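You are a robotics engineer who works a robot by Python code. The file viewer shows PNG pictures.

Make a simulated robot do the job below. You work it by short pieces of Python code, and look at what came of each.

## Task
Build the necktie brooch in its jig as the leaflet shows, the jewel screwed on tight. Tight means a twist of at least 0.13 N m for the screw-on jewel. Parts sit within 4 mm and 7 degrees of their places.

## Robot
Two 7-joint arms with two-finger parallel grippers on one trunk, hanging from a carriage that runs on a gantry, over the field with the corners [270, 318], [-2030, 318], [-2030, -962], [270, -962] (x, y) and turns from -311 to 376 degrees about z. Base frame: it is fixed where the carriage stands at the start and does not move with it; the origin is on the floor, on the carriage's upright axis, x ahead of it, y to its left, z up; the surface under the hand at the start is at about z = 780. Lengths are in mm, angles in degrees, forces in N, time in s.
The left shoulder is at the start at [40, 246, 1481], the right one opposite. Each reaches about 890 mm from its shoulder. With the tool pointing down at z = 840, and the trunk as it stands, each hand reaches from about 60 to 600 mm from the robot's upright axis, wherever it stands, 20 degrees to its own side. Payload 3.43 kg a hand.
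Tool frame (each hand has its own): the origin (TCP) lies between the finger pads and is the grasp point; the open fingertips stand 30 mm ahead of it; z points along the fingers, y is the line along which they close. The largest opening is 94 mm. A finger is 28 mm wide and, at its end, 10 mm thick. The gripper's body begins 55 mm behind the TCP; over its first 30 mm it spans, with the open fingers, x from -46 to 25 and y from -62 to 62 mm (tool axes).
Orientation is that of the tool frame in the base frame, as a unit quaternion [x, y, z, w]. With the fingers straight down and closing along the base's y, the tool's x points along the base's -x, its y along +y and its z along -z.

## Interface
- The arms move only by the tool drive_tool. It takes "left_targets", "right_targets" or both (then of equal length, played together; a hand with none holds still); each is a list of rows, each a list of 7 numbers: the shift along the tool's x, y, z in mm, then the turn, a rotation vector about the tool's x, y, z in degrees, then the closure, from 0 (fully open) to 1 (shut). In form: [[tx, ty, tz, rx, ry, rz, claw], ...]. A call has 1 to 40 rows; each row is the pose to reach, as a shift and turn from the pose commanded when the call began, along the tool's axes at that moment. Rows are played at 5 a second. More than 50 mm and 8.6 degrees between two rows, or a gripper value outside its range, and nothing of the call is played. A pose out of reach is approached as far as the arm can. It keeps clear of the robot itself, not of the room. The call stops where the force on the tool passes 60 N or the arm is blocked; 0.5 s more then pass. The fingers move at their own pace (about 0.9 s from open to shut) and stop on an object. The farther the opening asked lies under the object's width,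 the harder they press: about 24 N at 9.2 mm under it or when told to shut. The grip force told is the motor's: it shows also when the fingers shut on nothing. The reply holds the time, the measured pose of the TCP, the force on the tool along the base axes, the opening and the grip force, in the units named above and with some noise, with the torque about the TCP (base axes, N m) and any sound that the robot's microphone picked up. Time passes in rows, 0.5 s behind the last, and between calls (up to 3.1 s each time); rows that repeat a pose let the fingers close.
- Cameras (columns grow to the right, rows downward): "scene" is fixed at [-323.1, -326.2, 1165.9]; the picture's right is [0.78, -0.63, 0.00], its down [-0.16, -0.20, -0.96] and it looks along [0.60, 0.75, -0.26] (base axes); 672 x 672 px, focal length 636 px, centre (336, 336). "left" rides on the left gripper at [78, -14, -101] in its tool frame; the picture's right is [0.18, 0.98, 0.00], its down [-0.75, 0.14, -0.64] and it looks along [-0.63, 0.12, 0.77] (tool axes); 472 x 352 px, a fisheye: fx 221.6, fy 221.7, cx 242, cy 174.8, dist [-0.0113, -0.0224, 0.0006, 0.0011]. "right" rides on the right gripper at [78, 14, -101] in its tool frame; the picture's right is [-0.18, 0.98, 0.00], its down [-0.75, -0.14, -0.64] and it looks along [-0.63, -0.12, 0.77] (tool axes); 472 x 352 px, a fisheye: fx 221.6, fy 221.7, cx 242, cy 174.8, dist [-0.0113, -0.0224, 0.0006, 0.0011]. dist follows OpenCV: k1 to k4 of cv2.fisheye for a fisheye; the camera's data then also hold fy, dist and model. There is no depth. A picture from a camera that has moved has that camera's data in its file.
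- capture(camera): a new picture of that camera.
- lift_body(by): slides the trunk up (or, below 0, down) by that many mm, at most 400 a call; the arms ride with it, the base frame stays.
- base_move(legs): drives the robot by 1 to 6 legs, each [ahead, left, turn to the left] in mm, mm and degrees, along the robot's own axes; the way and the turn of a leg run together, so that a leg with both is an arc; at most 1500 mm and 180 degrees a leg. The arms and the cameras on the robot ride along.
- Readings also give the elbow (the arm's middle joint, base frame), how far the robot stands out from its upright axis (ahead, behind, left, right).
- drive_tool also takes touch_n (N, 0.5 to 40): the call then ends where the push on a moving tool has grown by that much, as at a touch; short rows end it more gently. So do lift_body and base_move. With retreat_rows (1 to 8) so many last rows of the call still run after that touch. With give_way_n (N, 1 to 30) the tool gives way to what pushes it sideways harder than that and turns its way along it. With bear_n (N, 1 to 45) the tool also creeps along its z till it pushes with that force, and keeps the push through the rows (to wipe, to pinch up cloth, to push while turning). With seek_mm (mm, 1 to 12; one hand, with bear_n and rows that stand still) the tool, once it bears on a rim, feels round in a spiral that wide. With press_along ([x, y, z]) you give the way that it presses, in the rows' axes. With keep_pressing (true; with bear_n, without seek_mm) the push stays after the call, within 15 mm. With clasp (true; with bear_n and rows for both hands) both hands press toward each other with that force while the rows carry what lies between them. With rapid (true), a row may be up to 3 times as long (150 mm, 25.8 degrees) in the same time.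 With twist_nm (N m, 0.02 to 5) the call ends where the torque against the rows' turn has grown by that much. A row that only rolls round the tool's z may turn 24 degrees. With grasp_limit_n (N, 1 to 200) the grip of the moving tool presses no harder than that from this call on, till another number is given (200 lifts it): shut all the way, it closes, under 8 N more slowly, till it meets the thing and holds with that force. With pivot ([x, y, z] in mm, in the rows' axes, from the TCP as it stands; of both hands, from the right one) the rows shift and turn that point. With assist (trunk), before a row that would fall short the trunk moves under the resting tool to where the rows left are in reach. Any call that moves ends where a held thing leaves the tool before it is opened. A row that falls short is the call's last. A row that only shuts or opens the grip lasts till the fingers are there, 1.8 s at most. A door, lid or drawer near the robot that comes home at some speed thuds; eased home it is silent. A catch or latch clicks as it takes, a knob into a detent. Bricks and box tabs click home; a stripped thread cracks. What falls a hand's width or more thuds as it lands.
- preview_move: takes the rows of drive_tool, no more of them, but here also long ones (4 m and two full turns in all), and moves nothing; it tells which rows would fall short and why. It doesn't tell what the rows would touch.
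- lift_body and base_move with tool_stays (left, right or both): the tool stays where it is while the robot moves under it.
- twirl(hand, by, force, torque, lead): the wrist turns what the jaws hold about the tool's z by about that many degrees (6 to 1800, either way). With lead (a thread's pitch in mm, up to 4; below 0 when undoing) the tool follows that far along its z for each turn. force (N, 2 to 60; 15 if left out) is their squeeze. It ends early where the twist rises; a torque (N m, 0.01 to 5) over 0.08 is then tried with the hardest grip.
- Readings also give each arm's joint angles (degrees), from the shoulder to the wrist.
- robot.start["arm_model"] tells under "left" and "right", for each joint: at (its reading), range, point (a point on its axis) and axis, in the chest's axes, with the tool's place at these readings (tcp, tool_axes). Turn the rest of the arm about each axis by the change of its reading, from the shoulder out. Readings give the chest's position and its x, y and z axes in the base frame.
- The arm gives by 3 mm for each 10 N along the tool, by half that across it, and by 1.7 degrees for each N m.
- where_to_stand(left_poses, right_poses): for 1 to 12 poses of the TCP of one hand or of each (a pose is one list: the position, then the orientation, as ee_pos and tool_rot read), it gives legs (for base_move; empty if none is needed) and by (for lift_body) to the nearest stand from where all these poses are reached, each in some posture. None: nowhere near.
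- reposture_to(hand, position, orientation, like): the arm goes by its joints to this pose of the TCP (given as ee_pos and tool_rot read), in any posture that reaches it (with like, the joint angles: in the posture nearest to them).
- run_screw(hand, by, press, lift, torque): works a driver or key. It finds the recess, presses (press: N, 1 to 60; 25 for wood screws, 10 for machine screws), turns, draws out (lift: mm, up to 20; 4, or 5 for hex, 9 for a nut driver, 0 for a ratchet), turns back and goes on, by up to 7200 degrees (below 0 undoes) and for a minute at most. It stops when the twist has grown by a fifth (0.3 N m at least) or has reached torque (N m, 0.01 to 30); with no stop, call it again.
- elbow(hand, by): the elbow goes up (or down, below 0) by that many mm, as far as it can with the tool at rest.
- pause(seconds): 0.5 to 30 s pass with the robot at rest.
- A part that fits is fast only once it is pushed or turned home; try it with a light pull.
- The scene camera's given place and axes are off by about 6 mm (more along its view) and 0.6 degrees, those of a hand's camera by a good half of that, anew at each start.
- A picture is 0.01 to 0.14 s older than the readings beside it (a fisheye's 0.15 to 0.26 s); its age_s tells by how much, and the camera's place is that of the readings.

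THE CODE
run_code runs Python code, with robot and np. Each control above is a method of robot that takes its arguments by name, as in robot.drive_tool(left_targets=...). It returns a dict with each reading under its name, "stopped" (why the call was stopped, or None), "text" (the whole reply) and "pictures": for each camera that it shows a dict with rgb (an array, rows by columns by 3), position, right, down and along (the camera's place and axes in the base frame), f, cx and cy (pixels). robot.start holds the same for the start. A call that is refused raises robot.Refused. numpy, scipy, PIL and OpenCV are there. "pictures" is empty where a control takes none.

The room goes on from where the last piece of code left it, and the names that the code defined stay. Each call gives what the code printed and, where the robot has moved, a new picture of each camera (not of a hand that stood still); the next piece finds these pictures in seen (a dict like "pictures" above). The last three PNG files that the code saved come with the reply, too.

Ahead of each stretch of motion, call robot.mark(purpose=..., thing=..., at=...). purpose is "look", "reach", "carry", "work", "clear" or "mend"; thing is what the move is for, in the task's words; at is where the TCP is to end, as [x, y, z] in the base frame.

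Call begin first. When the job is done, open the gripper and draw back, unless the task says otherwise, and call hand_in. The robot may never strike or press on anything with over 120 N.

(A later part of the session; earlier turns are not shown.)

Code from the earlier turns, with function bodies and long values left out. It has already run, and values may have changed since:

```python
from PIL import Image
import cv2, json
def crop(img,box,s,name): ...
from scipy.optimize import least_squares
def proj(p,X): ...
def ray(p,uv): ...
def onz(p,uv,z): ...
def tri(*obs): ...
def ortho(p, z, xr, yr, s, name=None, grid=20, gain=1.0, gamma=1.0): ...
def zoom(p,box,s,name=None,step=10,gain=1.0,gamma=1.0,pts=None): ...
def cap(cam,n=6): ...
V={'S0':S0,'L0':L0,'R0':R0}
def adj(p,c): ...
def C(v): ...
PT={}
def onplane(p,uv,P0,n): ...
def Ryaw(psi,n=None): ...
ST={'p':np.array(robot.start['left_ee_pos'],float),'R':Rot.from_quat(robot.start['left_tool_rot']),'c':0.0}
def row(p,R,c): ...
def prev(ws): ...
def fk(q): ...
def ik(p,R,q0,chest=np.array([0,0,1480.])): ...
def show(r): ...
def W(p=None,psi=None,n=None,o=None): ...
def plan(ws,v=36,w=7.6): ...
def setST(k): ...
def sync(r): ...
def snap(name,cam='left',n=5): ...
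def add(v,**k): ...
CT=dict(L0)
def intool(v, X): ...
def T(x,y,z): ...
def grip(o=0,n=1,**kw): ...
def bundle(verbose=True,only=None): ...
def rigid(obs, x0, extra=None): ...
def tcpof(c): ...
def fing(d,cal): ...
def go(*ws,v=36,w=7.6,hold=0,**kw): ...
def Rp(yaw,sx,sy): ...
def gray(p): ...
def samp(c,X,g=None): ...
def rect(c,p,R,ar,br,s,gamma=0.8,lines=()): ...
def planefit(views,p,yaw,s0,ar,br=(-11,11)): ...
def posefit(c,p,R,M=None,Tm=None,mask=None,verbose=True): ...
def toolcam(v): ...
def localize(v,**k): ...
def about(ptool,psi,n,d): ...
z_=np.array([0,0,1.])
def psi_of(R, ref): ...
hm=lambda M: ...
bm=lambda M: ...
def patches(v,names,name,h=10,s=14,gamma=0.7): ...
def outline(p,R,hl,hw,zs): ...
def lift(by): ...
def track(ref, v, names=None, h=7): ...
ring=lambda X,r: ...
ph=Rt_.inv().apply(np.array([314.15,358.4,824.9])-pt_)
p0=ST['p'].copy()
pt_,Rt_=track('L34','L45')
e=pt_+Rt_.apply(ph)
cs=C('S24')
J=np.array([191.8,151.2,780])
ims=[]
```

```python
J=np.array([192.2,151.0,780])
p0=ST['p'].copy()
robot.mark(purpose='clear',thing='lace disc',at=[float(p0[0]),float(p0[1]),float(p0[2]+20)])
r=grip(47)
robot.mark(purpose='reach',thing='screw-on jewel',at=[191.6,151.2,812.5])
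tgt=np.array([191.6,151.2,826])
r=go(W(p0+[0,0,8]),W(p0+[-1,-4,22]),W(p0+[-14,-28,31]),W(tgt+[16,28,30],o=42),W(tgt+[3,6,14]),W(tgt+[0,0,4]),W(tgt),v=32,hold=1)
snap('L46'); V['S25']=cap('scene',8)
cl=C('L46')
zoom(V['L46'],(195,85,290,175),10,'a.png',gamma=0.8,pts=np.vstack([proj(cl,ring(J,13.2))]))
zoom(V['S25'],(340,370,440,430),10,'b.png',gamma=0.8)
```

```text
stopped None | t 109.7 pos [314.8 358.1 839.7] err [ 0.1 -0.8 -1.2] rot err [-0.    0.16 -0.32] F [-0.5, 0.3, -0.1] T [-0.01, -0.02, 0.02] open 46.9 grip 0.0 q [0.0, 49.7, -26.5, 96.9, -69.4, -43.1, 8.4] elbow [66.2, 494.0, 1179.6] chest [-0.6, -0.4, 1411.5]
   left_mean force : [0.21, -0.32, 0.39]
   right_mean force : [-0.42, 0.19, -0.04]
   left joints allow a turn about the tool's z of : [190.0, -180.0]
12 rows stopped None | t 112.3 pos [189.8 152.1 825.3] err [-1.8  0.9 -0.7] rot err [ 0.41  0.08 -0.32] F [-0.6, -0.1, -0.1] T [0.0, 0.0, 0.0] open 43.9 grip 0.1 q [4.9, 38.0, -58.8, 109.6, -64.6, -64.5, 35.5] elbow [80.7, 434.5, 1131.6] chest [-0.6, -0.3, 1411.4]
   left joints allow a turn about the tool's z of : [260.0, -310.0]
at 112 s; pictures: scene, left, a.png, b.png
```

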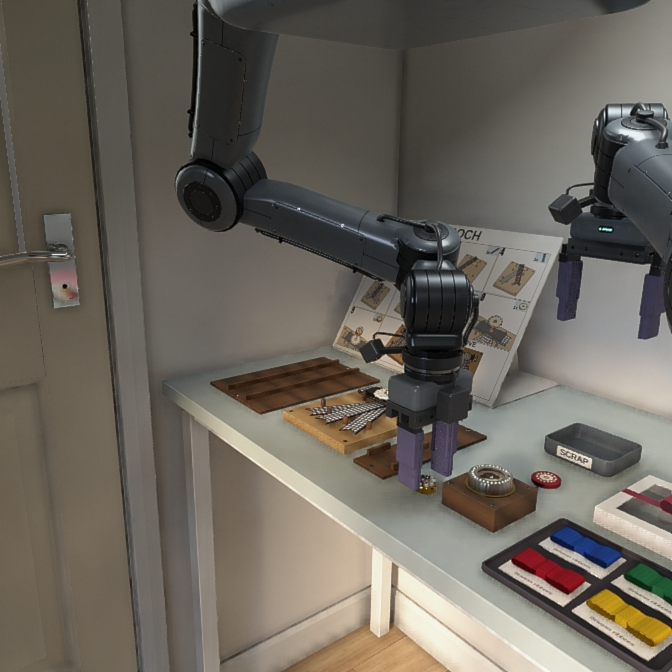

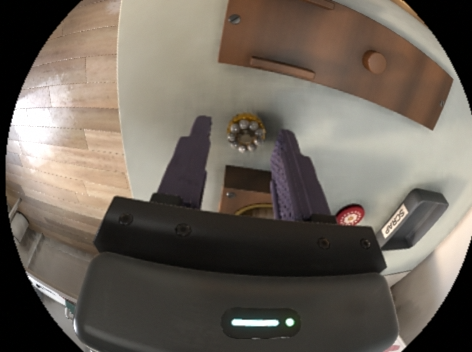

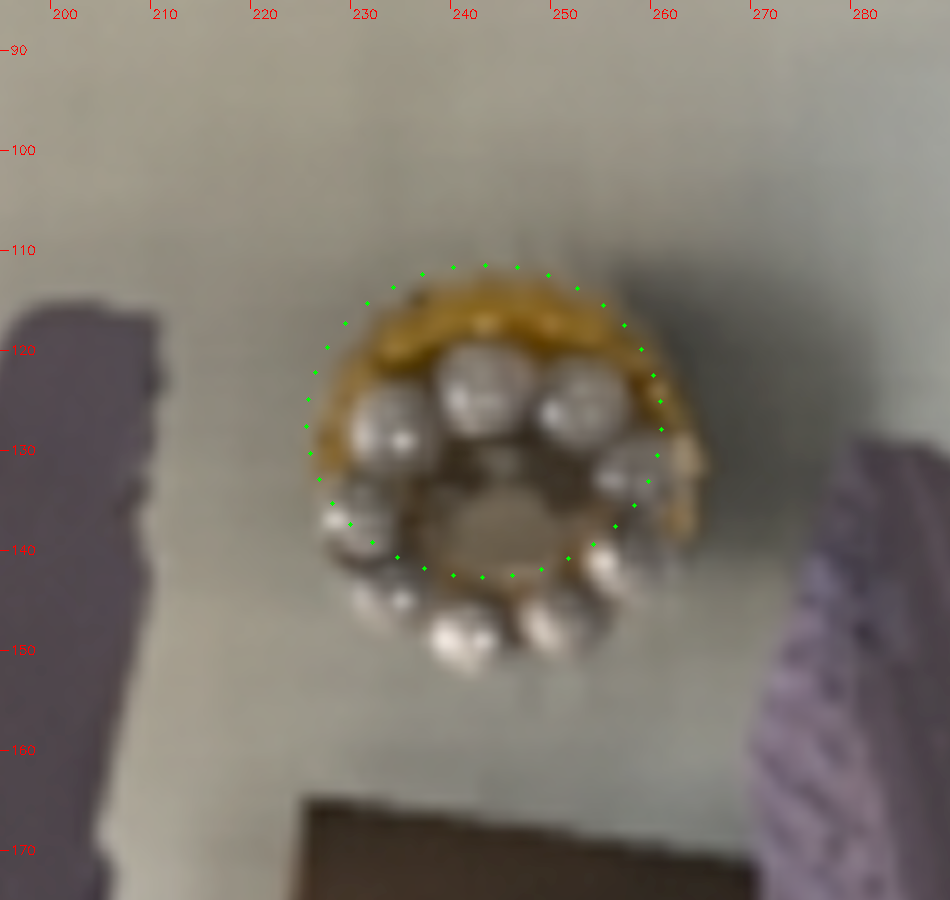

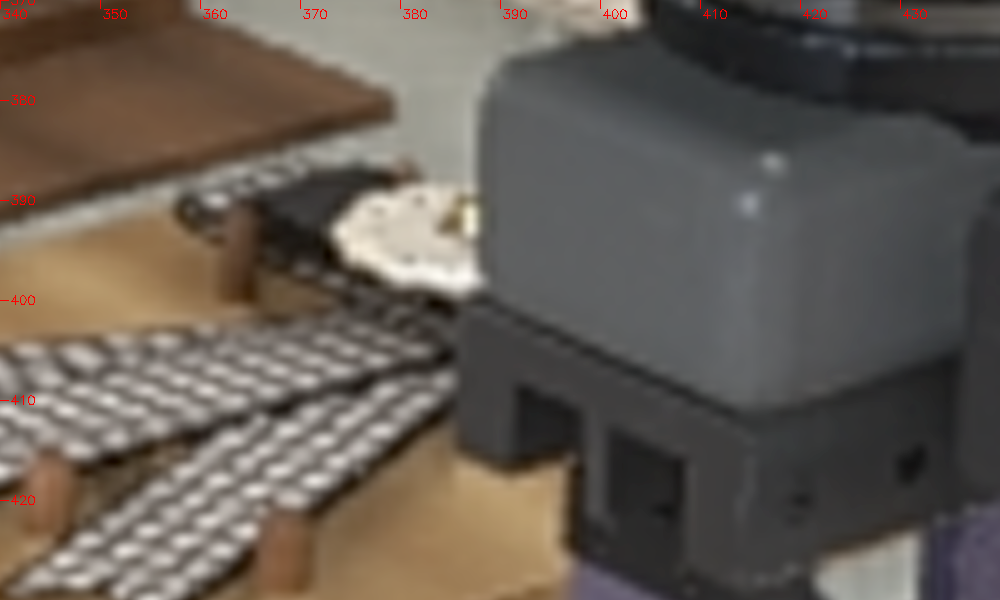

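```python
snap('L46',n=12); cl=C('L46')
print({k:(np.round(v,1),proj(cl,v).round(1)) for k,v in PT.items() if k.startswith('sb')})
ortho(cl,780,(170,215),(122,172),20,'a.png',grid=5,gamma=0.8)
zoom(V['L46'],(205,0,275,80),12,'b.png',gamma=0.8,step=5,pts=[proj(cl,v) for k,v in PT.items() if k.startswith('sb')])
zoom(V['L46'],(220,106,272,158),19,'c.png',gamma=0.8,step=5)
```

```text
{'sb_scr_n': (array([172.1, 228.1, 785.9]), array([233.6,  18.3])), 'sb_scr_f': (array([358.9, 227.5, 785.9]), array([439.6, 102. ])), 'sb_fl': (array([365.8, 257.3, 785.1]), array([451.7,  78.3])), 'sb_fr': (array([365.1, 198.3, 784.9]), array([430.6, 129.1])), 'sb_nr': (array([166.4, 197.9, 785. ]), array([216.5,  62. ])), 'sb_nl': (array([166.1, 257.2, 784.7]), array([232.3, -23.9]))}
at 112 s; pictures: a.png, b.png, c.png
```

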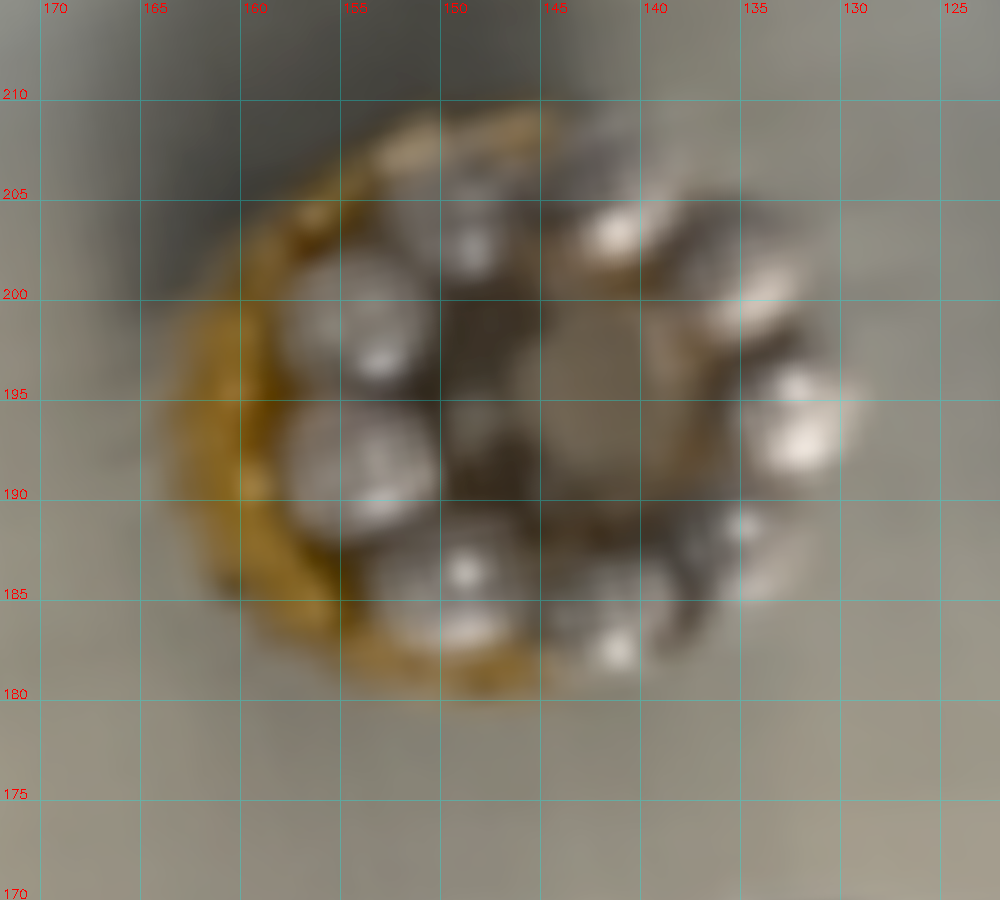

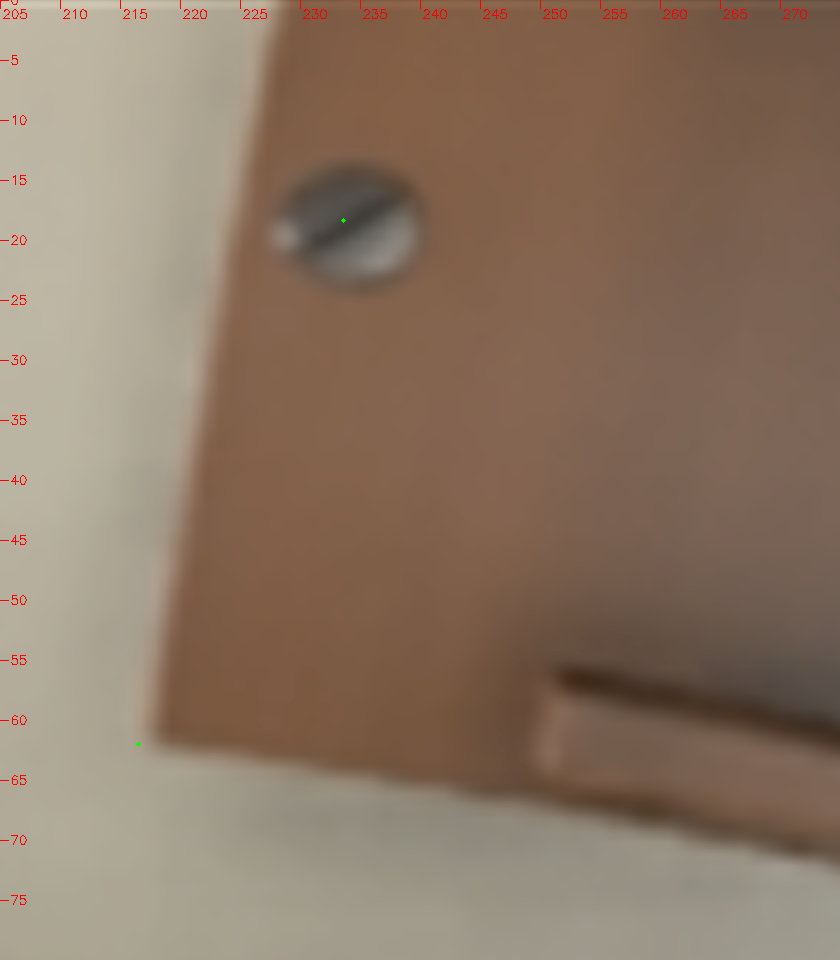

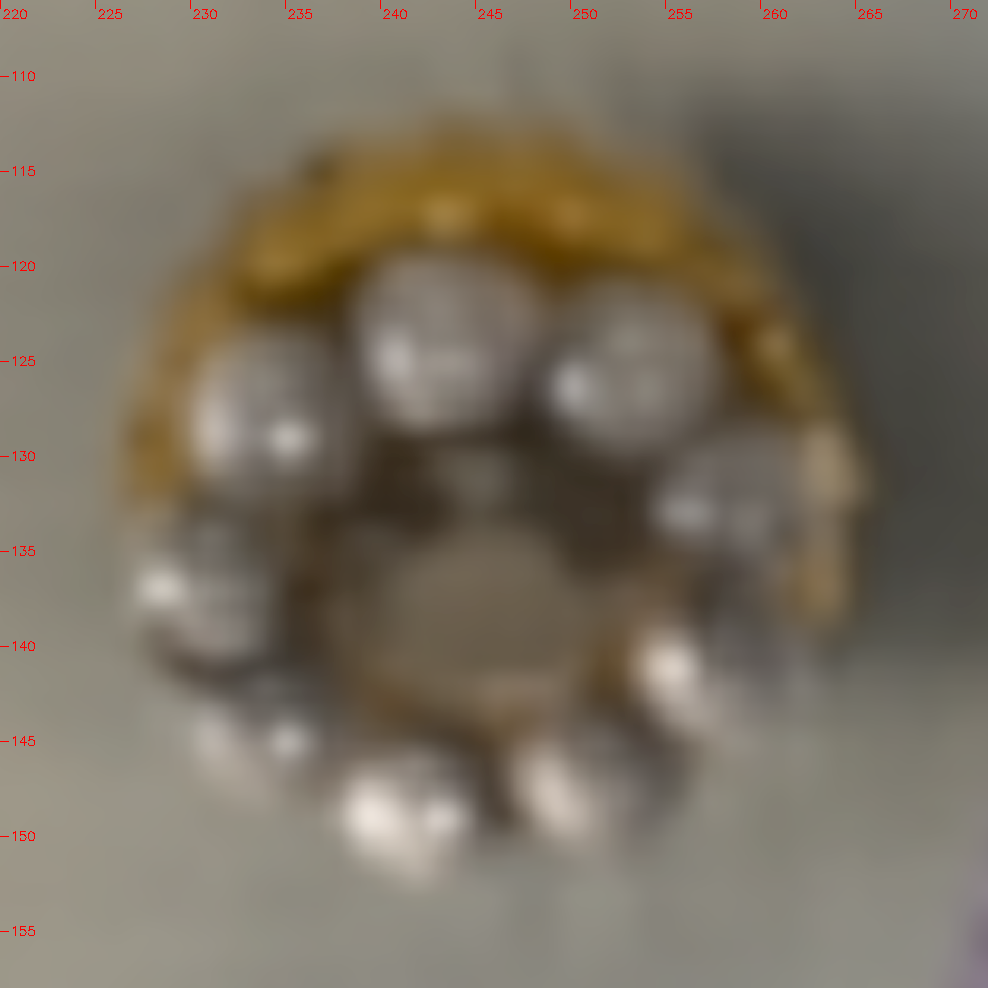

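```python
pt_,Rt_=localize('L46',sb_scr_n=(234.4,19.1),sb_nr=(217.5,62.0)); cl=C('L46'); cs=C('S24')
PE=np.array([(234.7,127.8),(243.4,123.8),(252.9,125.4),(258.9,132.5),(258.2,141.0),(251.6,146.8),(242.0,148.5),(233.7,144.4),(230.6,136.3)])
def pearls(x): 
    t=x[4]-np.arange(9)*2*np.pi/9; return np.stack([x[0]+x[3]*np.cos(t),x[1]+x[3]*np.sin(t),x[2]+0*t],1)
for z in (789,790,791,792):
    s=least_squares(lambda y:(proj(cl,pearls([y[0],y[1],z,y[2],y[3]]))-PE).ravel(),[193,151,10,2.6]); x=[s.x[0],s.x[1],z,s.x[2],s.x[3]]
    print(np.round(x,2),np.abs(s.fun).max().round(2)); print('   ',proj(cs,pearls(x)).round(1).tolist())
    if z==791: xp=x
Jc=np.array([xp[0],xp[1],780])
zoom(V['S24'],(405,466,447,502),22,'a.png',gamma=0.9,step=2,pts=np.vstack([proj(cs,ring(Jc,13.3)),proj(cs,pearls(xp))]))
zoom(V['L46'],(220,106,272,158),19,'c.png',gamma=0.8,step=5,pts=np.vstack([proj(cl,ring(Jc,13.3)),proj(cl,ring(Jc+[0,0,7],13.3)),proj(cl,pearls(xp))]))
```

```text
L46 vc [-0.38  0.25 -0.78  0.01 -0.04 -0.03] res [ 0.1 -0.3 -0.1  0.3] tcp [190.8 150.6 826.3] -reading [ 1.  -1.5  1. ] -cmd [-0.8 -0.6  0.3] rot-cmd [ 0.28  0.05 -0.05]
[193.38 148.68 789.    10.36   2.59] 0.52
    [[418.9, 482.5], [419.5, 479.8], [423.7, 478.1], [429.5, 478.4], [434.3, 480.3], [435.8, 483.2], [433.3, 485.6], [427.9, 486.4], [422.1, 485.2]]
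[193.26 149.24 790.    10.28   2.59] 0.52
    [[418.5, 481.6], [419.2, 478.9], [423.4, 477.3], [429.2, 477.5], [433.9, 479.5], [435.4, 482.3], [432.9, 484.7], [427.5, 485.4], [421.8, 484.2]]
[193.15 149.81 791.    10.21   2.59] 0.52
    [[418.2, 480.7], [418.9, 478.0], [423.1, 476.4], [428.8, 476.6], [433.5, 478.6], [435.0, 481.4], [432.5, 483.7], [427.1, 484.5], [421.5, 483.3]]
[193.03 150.37 792.    10.13   2.59] 0.52
    [[417.9, 479.8], [418.6, 477.1], [422.7, 475.6], [428.4, 475.8], [433.1, 477.7], [434.5, 480.5], [432.1, 482.8], [426.7, 483.6], [421.1, 482.4]]
at 112 s; pictures: a.png, c.png
```

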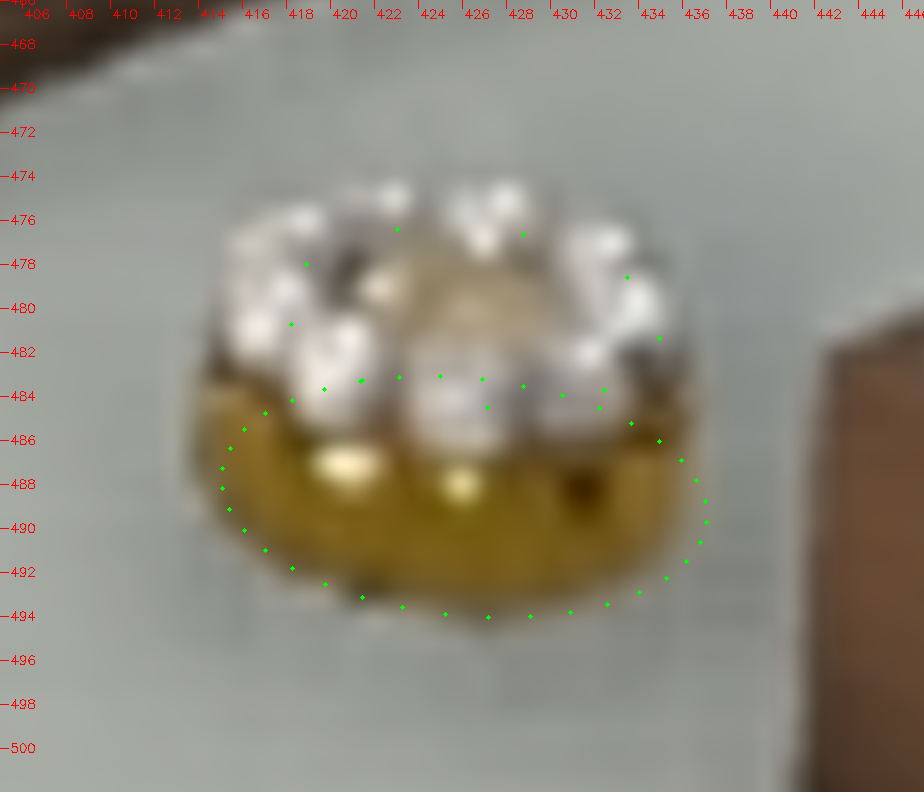

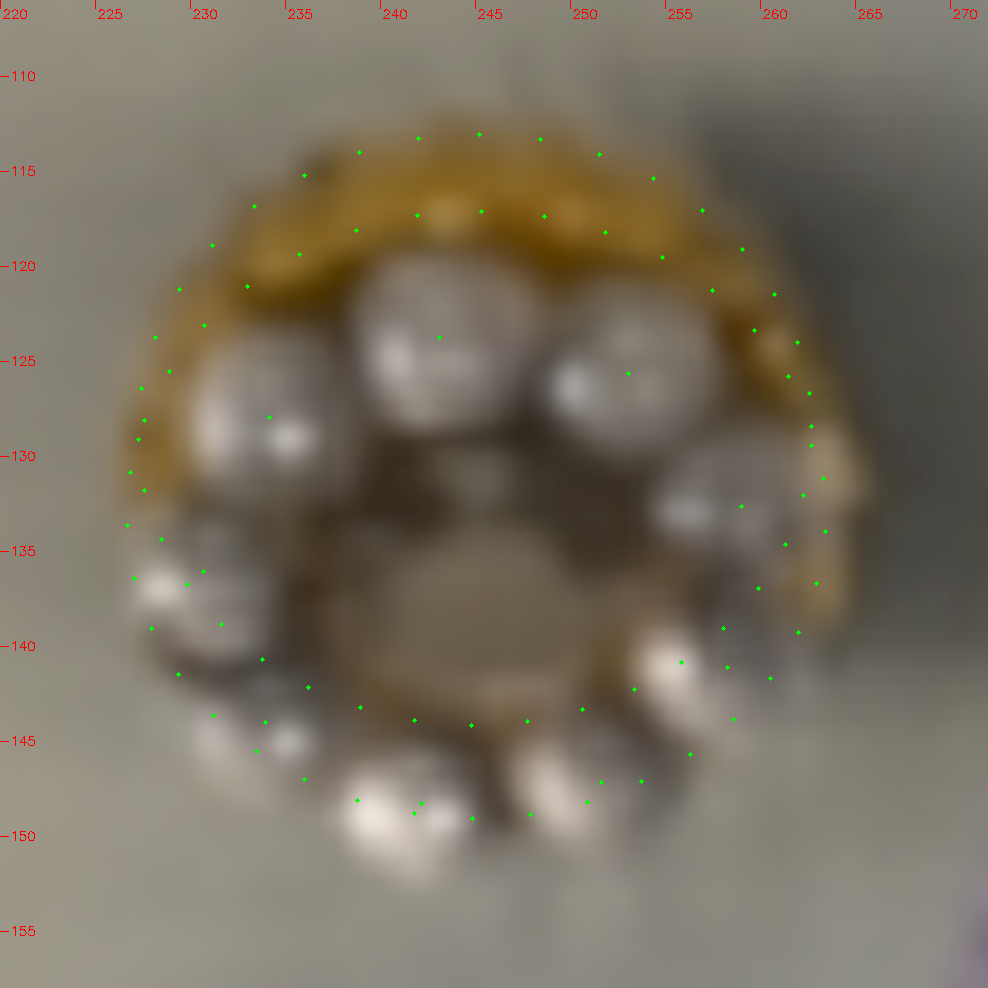

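```python
tgt=np.array([192.2,151.7,812.5])
r=go(W(tgt+[0,0,5],o=38),W(tgt),v=5,touch_n=4)
snap('L47',n=12); V['S26']=cap('scene',10)
cl=C('L47')
zoom(V['L47'],(205,108,285,175),12,'a.png',gamma=0.8,step=5,pts=proj(cl,pearls(xp)))
zoom(V['L47'],(205,0,275,80),12,'b.png',gamma=0.8,step=5,pts=[proj(cl,v) for k,v in PT.items() if k.startswith('sb')])
zoom(V['S26'],(395,455,455,510),16,'c.png',gamma=0.9,step=5)
```

```text
4 rows stopped None | t 113.4 pos [191.7 150.7 812.6] err [-0.5 -1.   0.1] rot err [0.16 0.   0.08] F [1.2, -0.5, 0.6] T [0.02, 0.02, -0.02] open 39.8 grip 0.0 q [5.4, 38.5, -60.8, 107.6, -58.6, -63.4, 31.3] elbow [81.6, 435.6, 1131.1] chest [-0.6, -0.4, 1411.4]
   left joints allow a turn about the tool's z of : [250.0, -300.0]
at 113 s; pictures: scene, left, a.png, b.png, c.png
```

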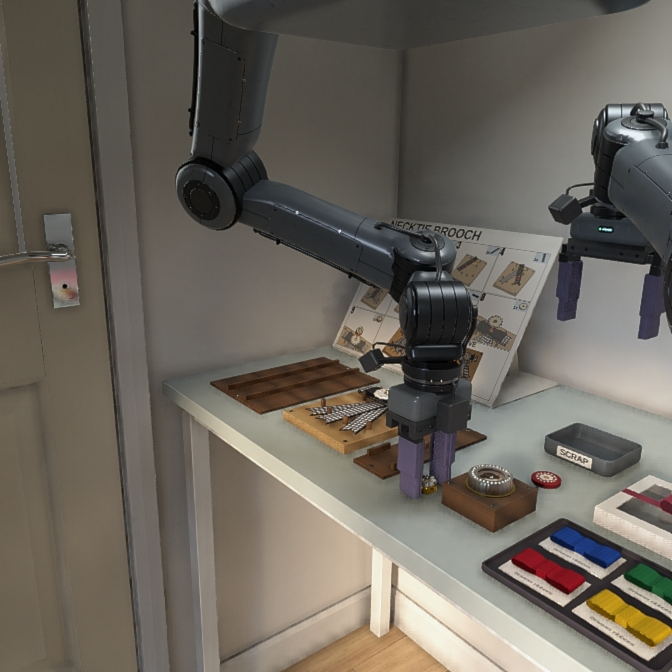

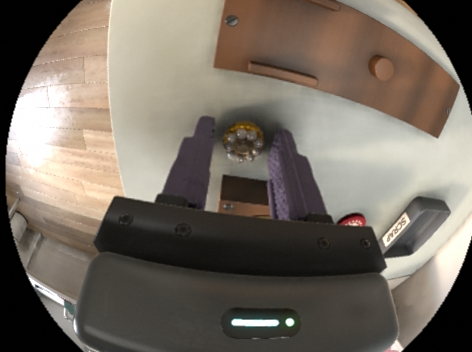

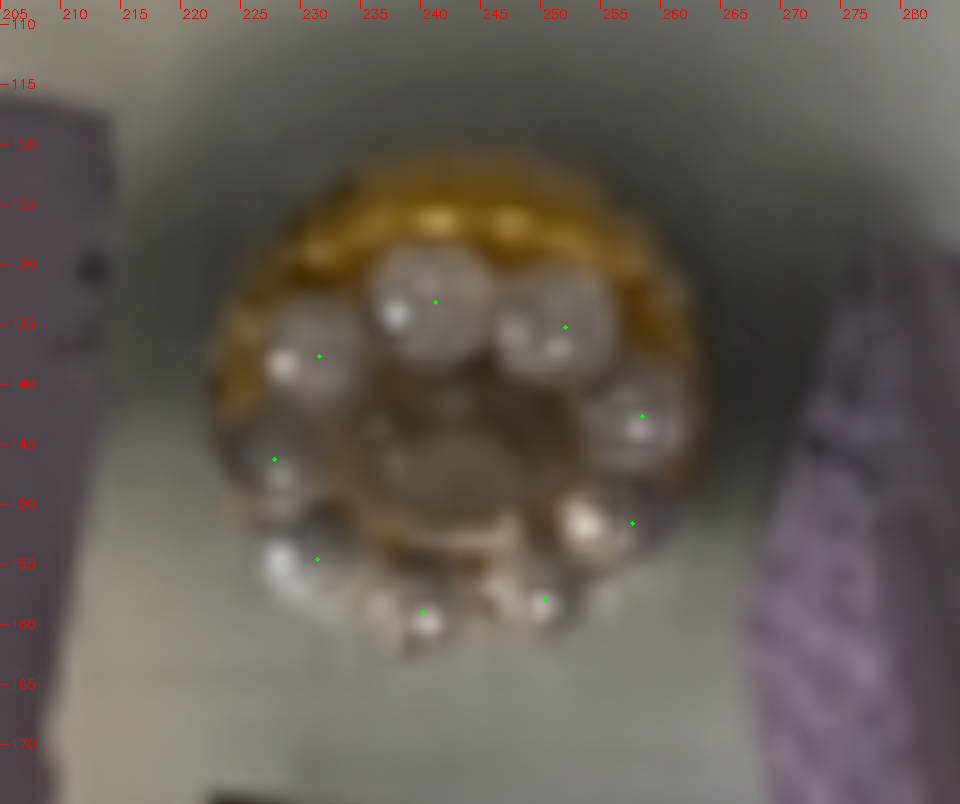

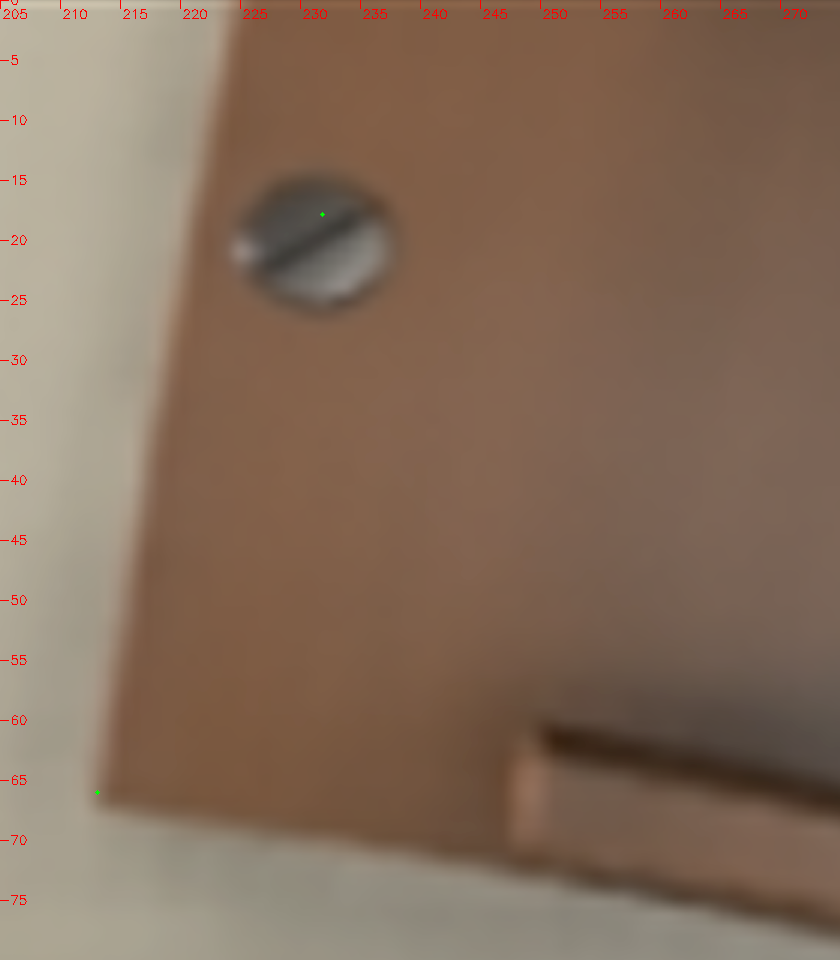

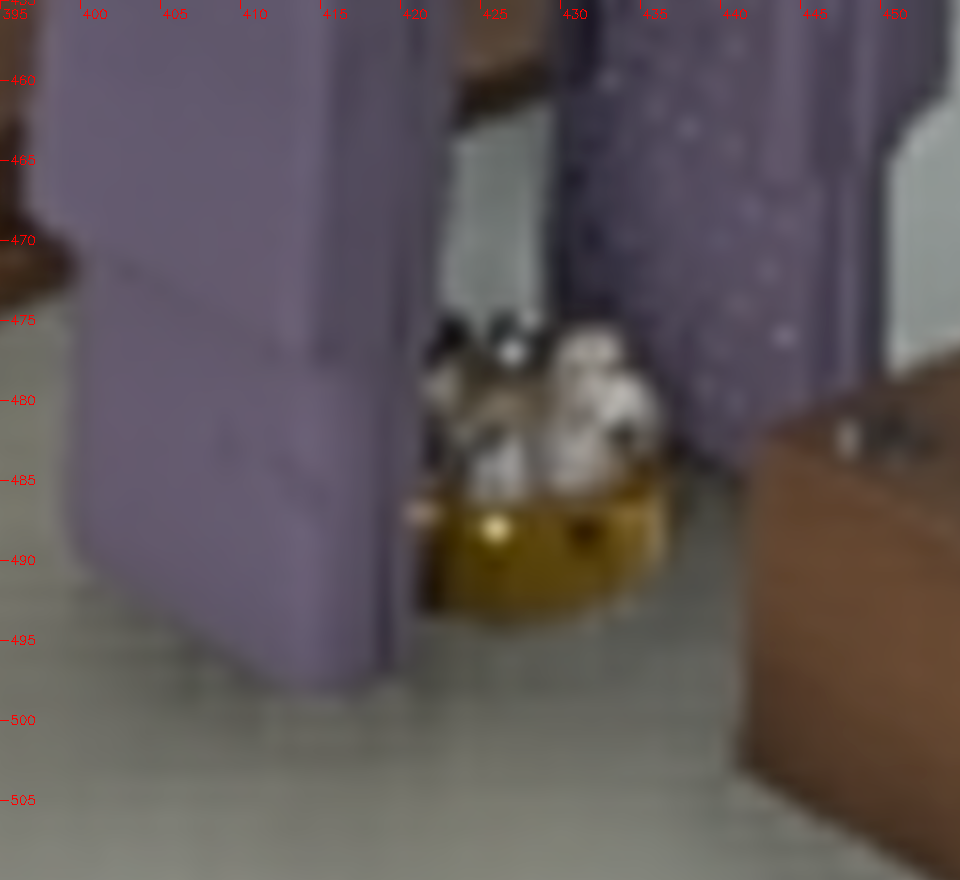

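```python
pt_,Rt_=localize('L47',sb_scr_n=(231.3,20.4),sb_nr=(212.8,67.2)); cl=C('L47')
PE2=np.array([(231.2,137.2),(241.0,133.3),(251.5,134.8),(258.1,142.7),(257.2,151.4),(250.0,157.8),(239.9,159.0),(231.1,154.6),(227.6,146.2)])
for z in (790,791,792):
    s=least_squares(lambda y:(proj(cl,pearls([y[0],y[1],z,y[2],y[3]]))-PE2).ravel(),[193,151,10,2.6]); x=[s.x[0],s.x[1],z,s.x[2],s.x[3]]
    print(np.round(x,2),np.abs(s.fun).max().round(2),'in tool',Rt_.inv().apply(np.array(x[:3])-pt_).round(2))
cs=C('S26')
def fing(pt_,Rt_,o): return np.array([pt_+Rt_.apply([x,s*y,z]) for s in(-1,1) for x in (-14,14) for y in (o/2,o/2+10) for z in (30,20,10)])
zoom(V['S26'],(395,455,455,510),16,'c.png',gamma=0.9,step=5,pts=np.vstack([proj(cs,fing(pt_,Rt_,39.8)),proj(cs,ring(Jc,13.3))]))
p2,R2=tcpof('L43')
zoom(V['S22'],(360,360,410,405),19,'b.png',gamma=0.9,step=5,pts=np.vstack([proj(cs,fing(p2,R2,38.7))]))
```

```text
L47 vc [ 0.31 -0.04 -1.62  0.07  0.03 -0.01] res [ 0.  -0.5 -0.   0.4] tcp [192.2 151.7 813.4] -reading [0.5 1.  0.8] -cmd [-0.   0.   0.9] rot-cmd [ 0.33 -0.02  0.2 ]
[193.29 149.78 790.    10.37   2.59] 0.36 in tool [-2.09  1.08 23.37]
[193.17 150.41 791.    10.29   2.59] 0.36 in tool [-1.46  0.96 22.37]
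[193.05 151.03 792.    10.2    2.59] 0.36 in tool [-0.83  0.84 21.37]
at 113 s; pictures: c.png, b.png
```

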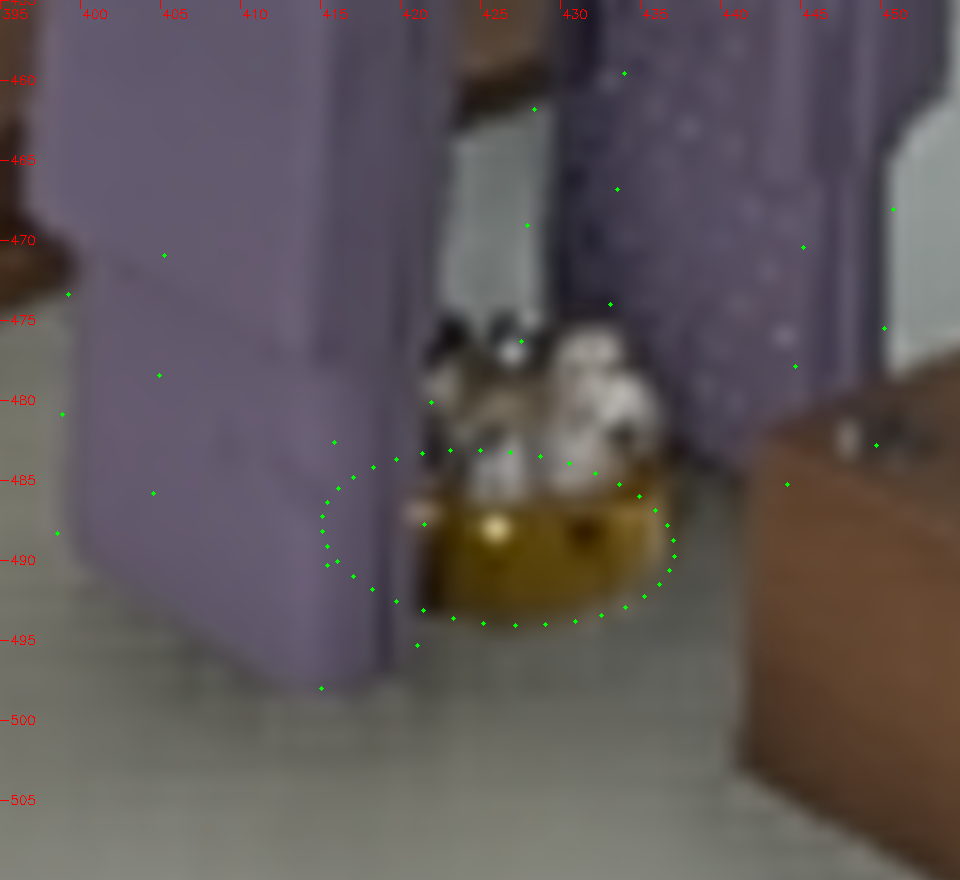

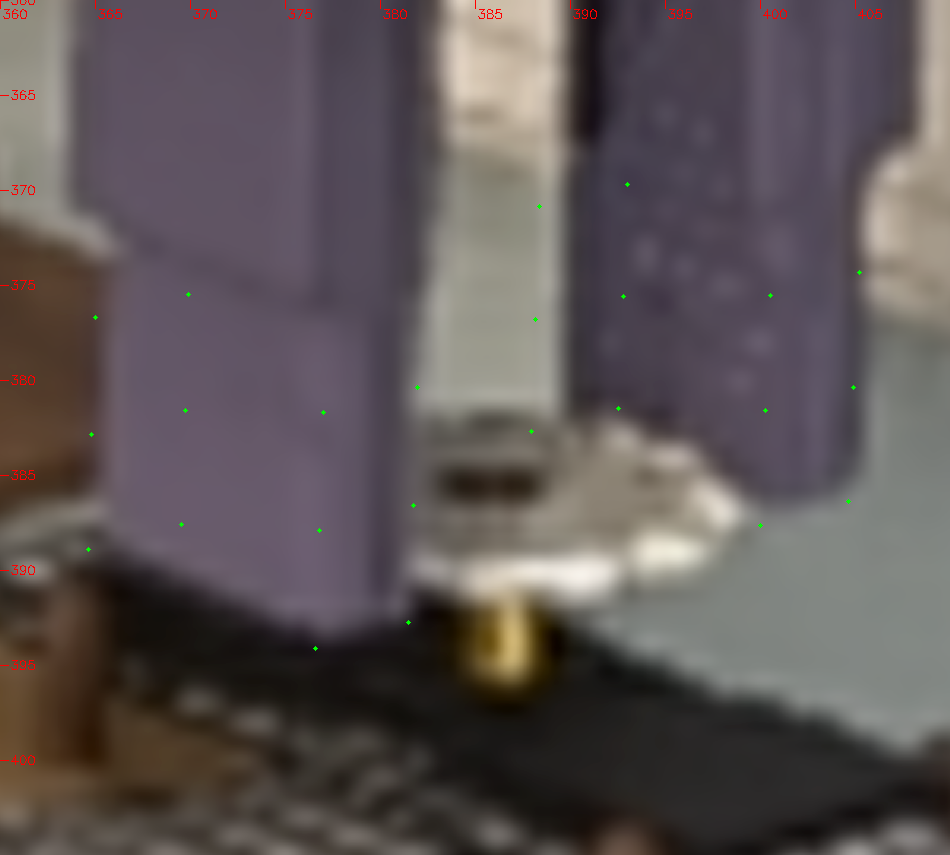

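```python
r=robot.drive_tool(left_targets=[[0,0.3,0.8,0,0,0,1.0]]*5,grasp_limit_n=20); ST['p']=T(0,0.3,0.8); ST['o']=0; show(r)
snap('L48',n=12); V['S27']=cap('scene',10)
zoom(V['L48'],(205,108,285,175),12,'a.png',gamma=0.8,step=5,pts=PE2)
zoom(V['S27'],(395,455,455,510),16,'c.png',gamma=0.9,step=5)
```

```text
stopped None | t 115.4 pos [191.1 151.3 811.5] err [-1.4 -0.4 -0.2] rot err [0.16 0.   0.08] F [0.2, -0.6, 0.6] T [0.02, 0.03, 0.01] open 26.4 grip 18.1 q [5.5, 38.5, -61.0, 107.4, -58.2, -63.3, 31.0] elbow [81.6, 435.6, 1131.1] chest [-0.6, -0.4, 1411.4]
   left_mean force : [-0.23, 0.05, 0.12]
   right_mean force : [0.01, -0.21, -0.18]
   left joints allow a turn about the tool's z of : [250.0, -300.0]
at 115 s; pictures: scene, left, a.png, c.png
```

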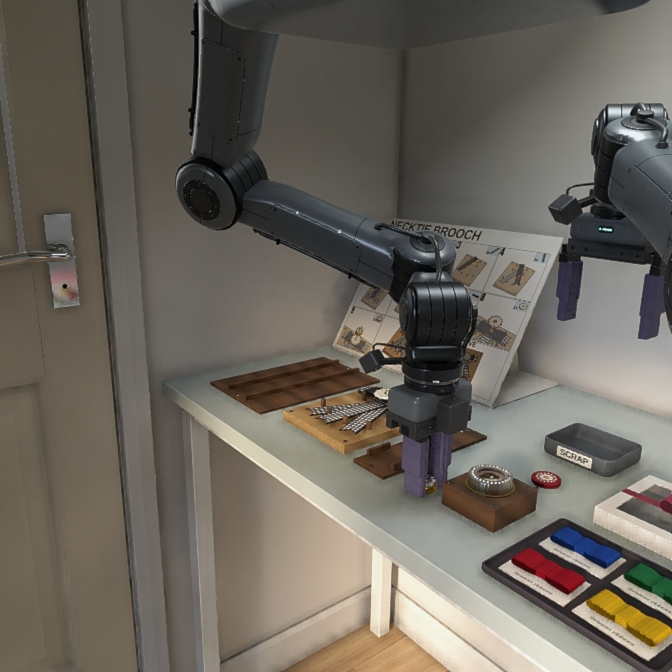

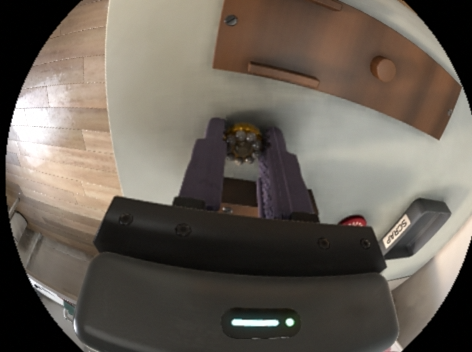

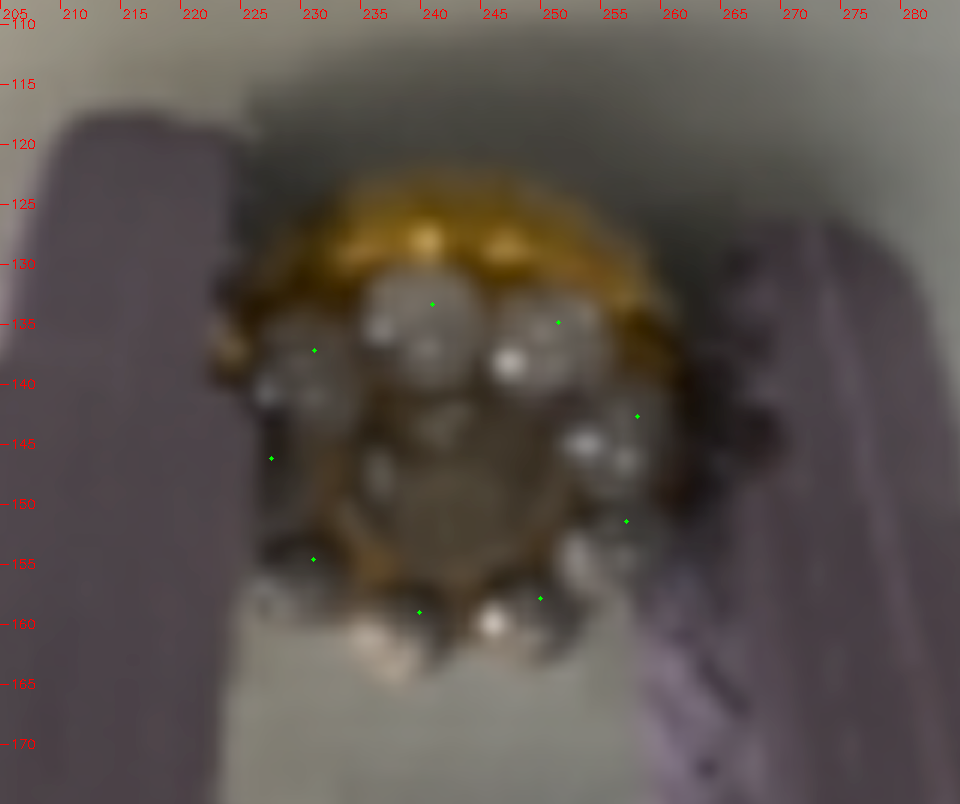

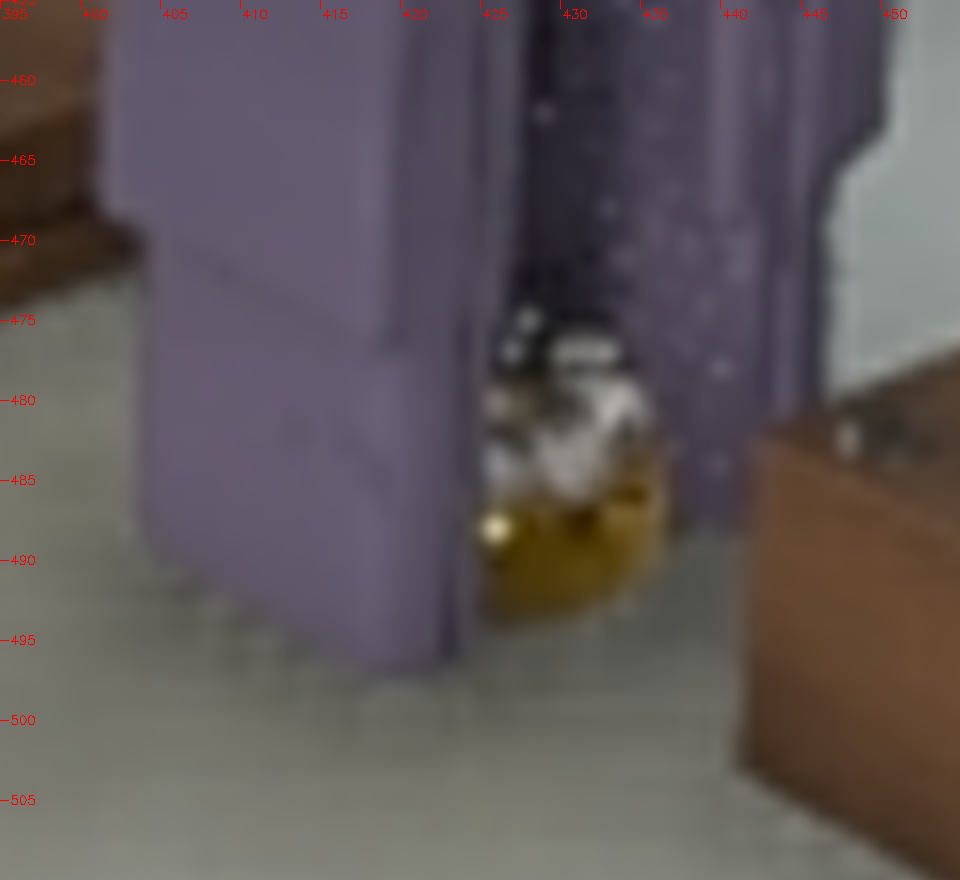

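```python
PE3=PE2+[-0.75,2.2]
ct=C(CT)
for z in (20.3,21.3): print(np.mean([onz(ct,u,z) for u in PE3],0))
print(onz(C('L45'),(242.3,145.8),818.5))
pj=np.array([-1.6,0.35,31.8])
tgt=np.array([315.2,357.3,0])-Ryaw(-90,z_).apply(pj)*[1,1,0]+[-0.2,0.3,856.5]
print(tgt)
robot.mark(purpose='carry',thing='screw-on jewel',at=[float(tgt[0]),float(tgt[1]),849.0])
p0=ST['p'].copy()
r=go(W(p0+[0,0,8]),W(p0+[2,4,26]),W(p0+[14,24,46]),W(tgt+[-16,-27,7]),W(tgt+[-4,-7,3.5]),W(tgt+[-.7,-1.2,1.5]),W(tgt),v=28,hold=2)
snap('L49',n=10); V['S28']=cap('scene',10)
pt_,Rt_=track('L34','L49'); e=pt_+Rt_.apply(pj); print(e)
cs=C('S28')
zoom(V['L49'],(205,108,285,175),12,'a.png',gamma=0.8,step=5,pts=PE3)
zoom(V['S28'],(364,368,410,404),21,'b.png',gamma=0.9,step=2,pts=np.vstack([proj(cs,ring(e,13.3)),proj(cs,np.array([[315.2,357.3,818.5],[315.2,357.3,813]]))]))
```

```text
[-1.93209209  0.54291886 20.3       ]
[-2.5818318   0.66066202 21.3       ]
[315.21760718 357.96536385 818.5       ]
[314.65 359.2  856.5 ]
14 rows stopped None | t 118.3 pos [311.4 359.3 857.5] err [-3.2  0.1  1. ] rot err [0.16 0.   0.08] F [0.4, -0.1, -0.5] T [0.01, -0.02, -0.03] open 26.4 grip 18.7 q [12.1, 59.7, -46.4, 101.7, -64.2, -35.5, 19.2] elbow [102.8, 524.4, 1231.0] chest [-0.6, -0.4, 1411.6]
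   left_mean force : [-0.38, -0.14, -0.16]
   right_mean force : [-0.11, -0.15, 0.08]
   left joints allow a turn about the tool's z of : [200.0, -170.0]
tracked ['jig_scr_nr', 'jig_scr_fl', 'bb_fr', 'jig_scr_nl', 'pA', 'pB', 'pC', 'pD']
L49 vc [ 0.12 -0.23  0.9  -0.04 -0.05 -0.05] res [-0.3 -0.4 -0.1 -0.1 -0.  -0.  -0.2  0.1 -0.2  0.3  0.2  0.1  0.3  0.2
  0.2 -0.1] tcp [312.5 358.4 856.4] -reading [ 1.1 -0.9 -1.1] -cmd [-2.1 -0.8 -0.1] rot-cmd [0.18 0.08 0.22]
[312.85191281 356.90324159 824.59254105]
at 118 s; pictures: scene, left, a.png, b.png
```

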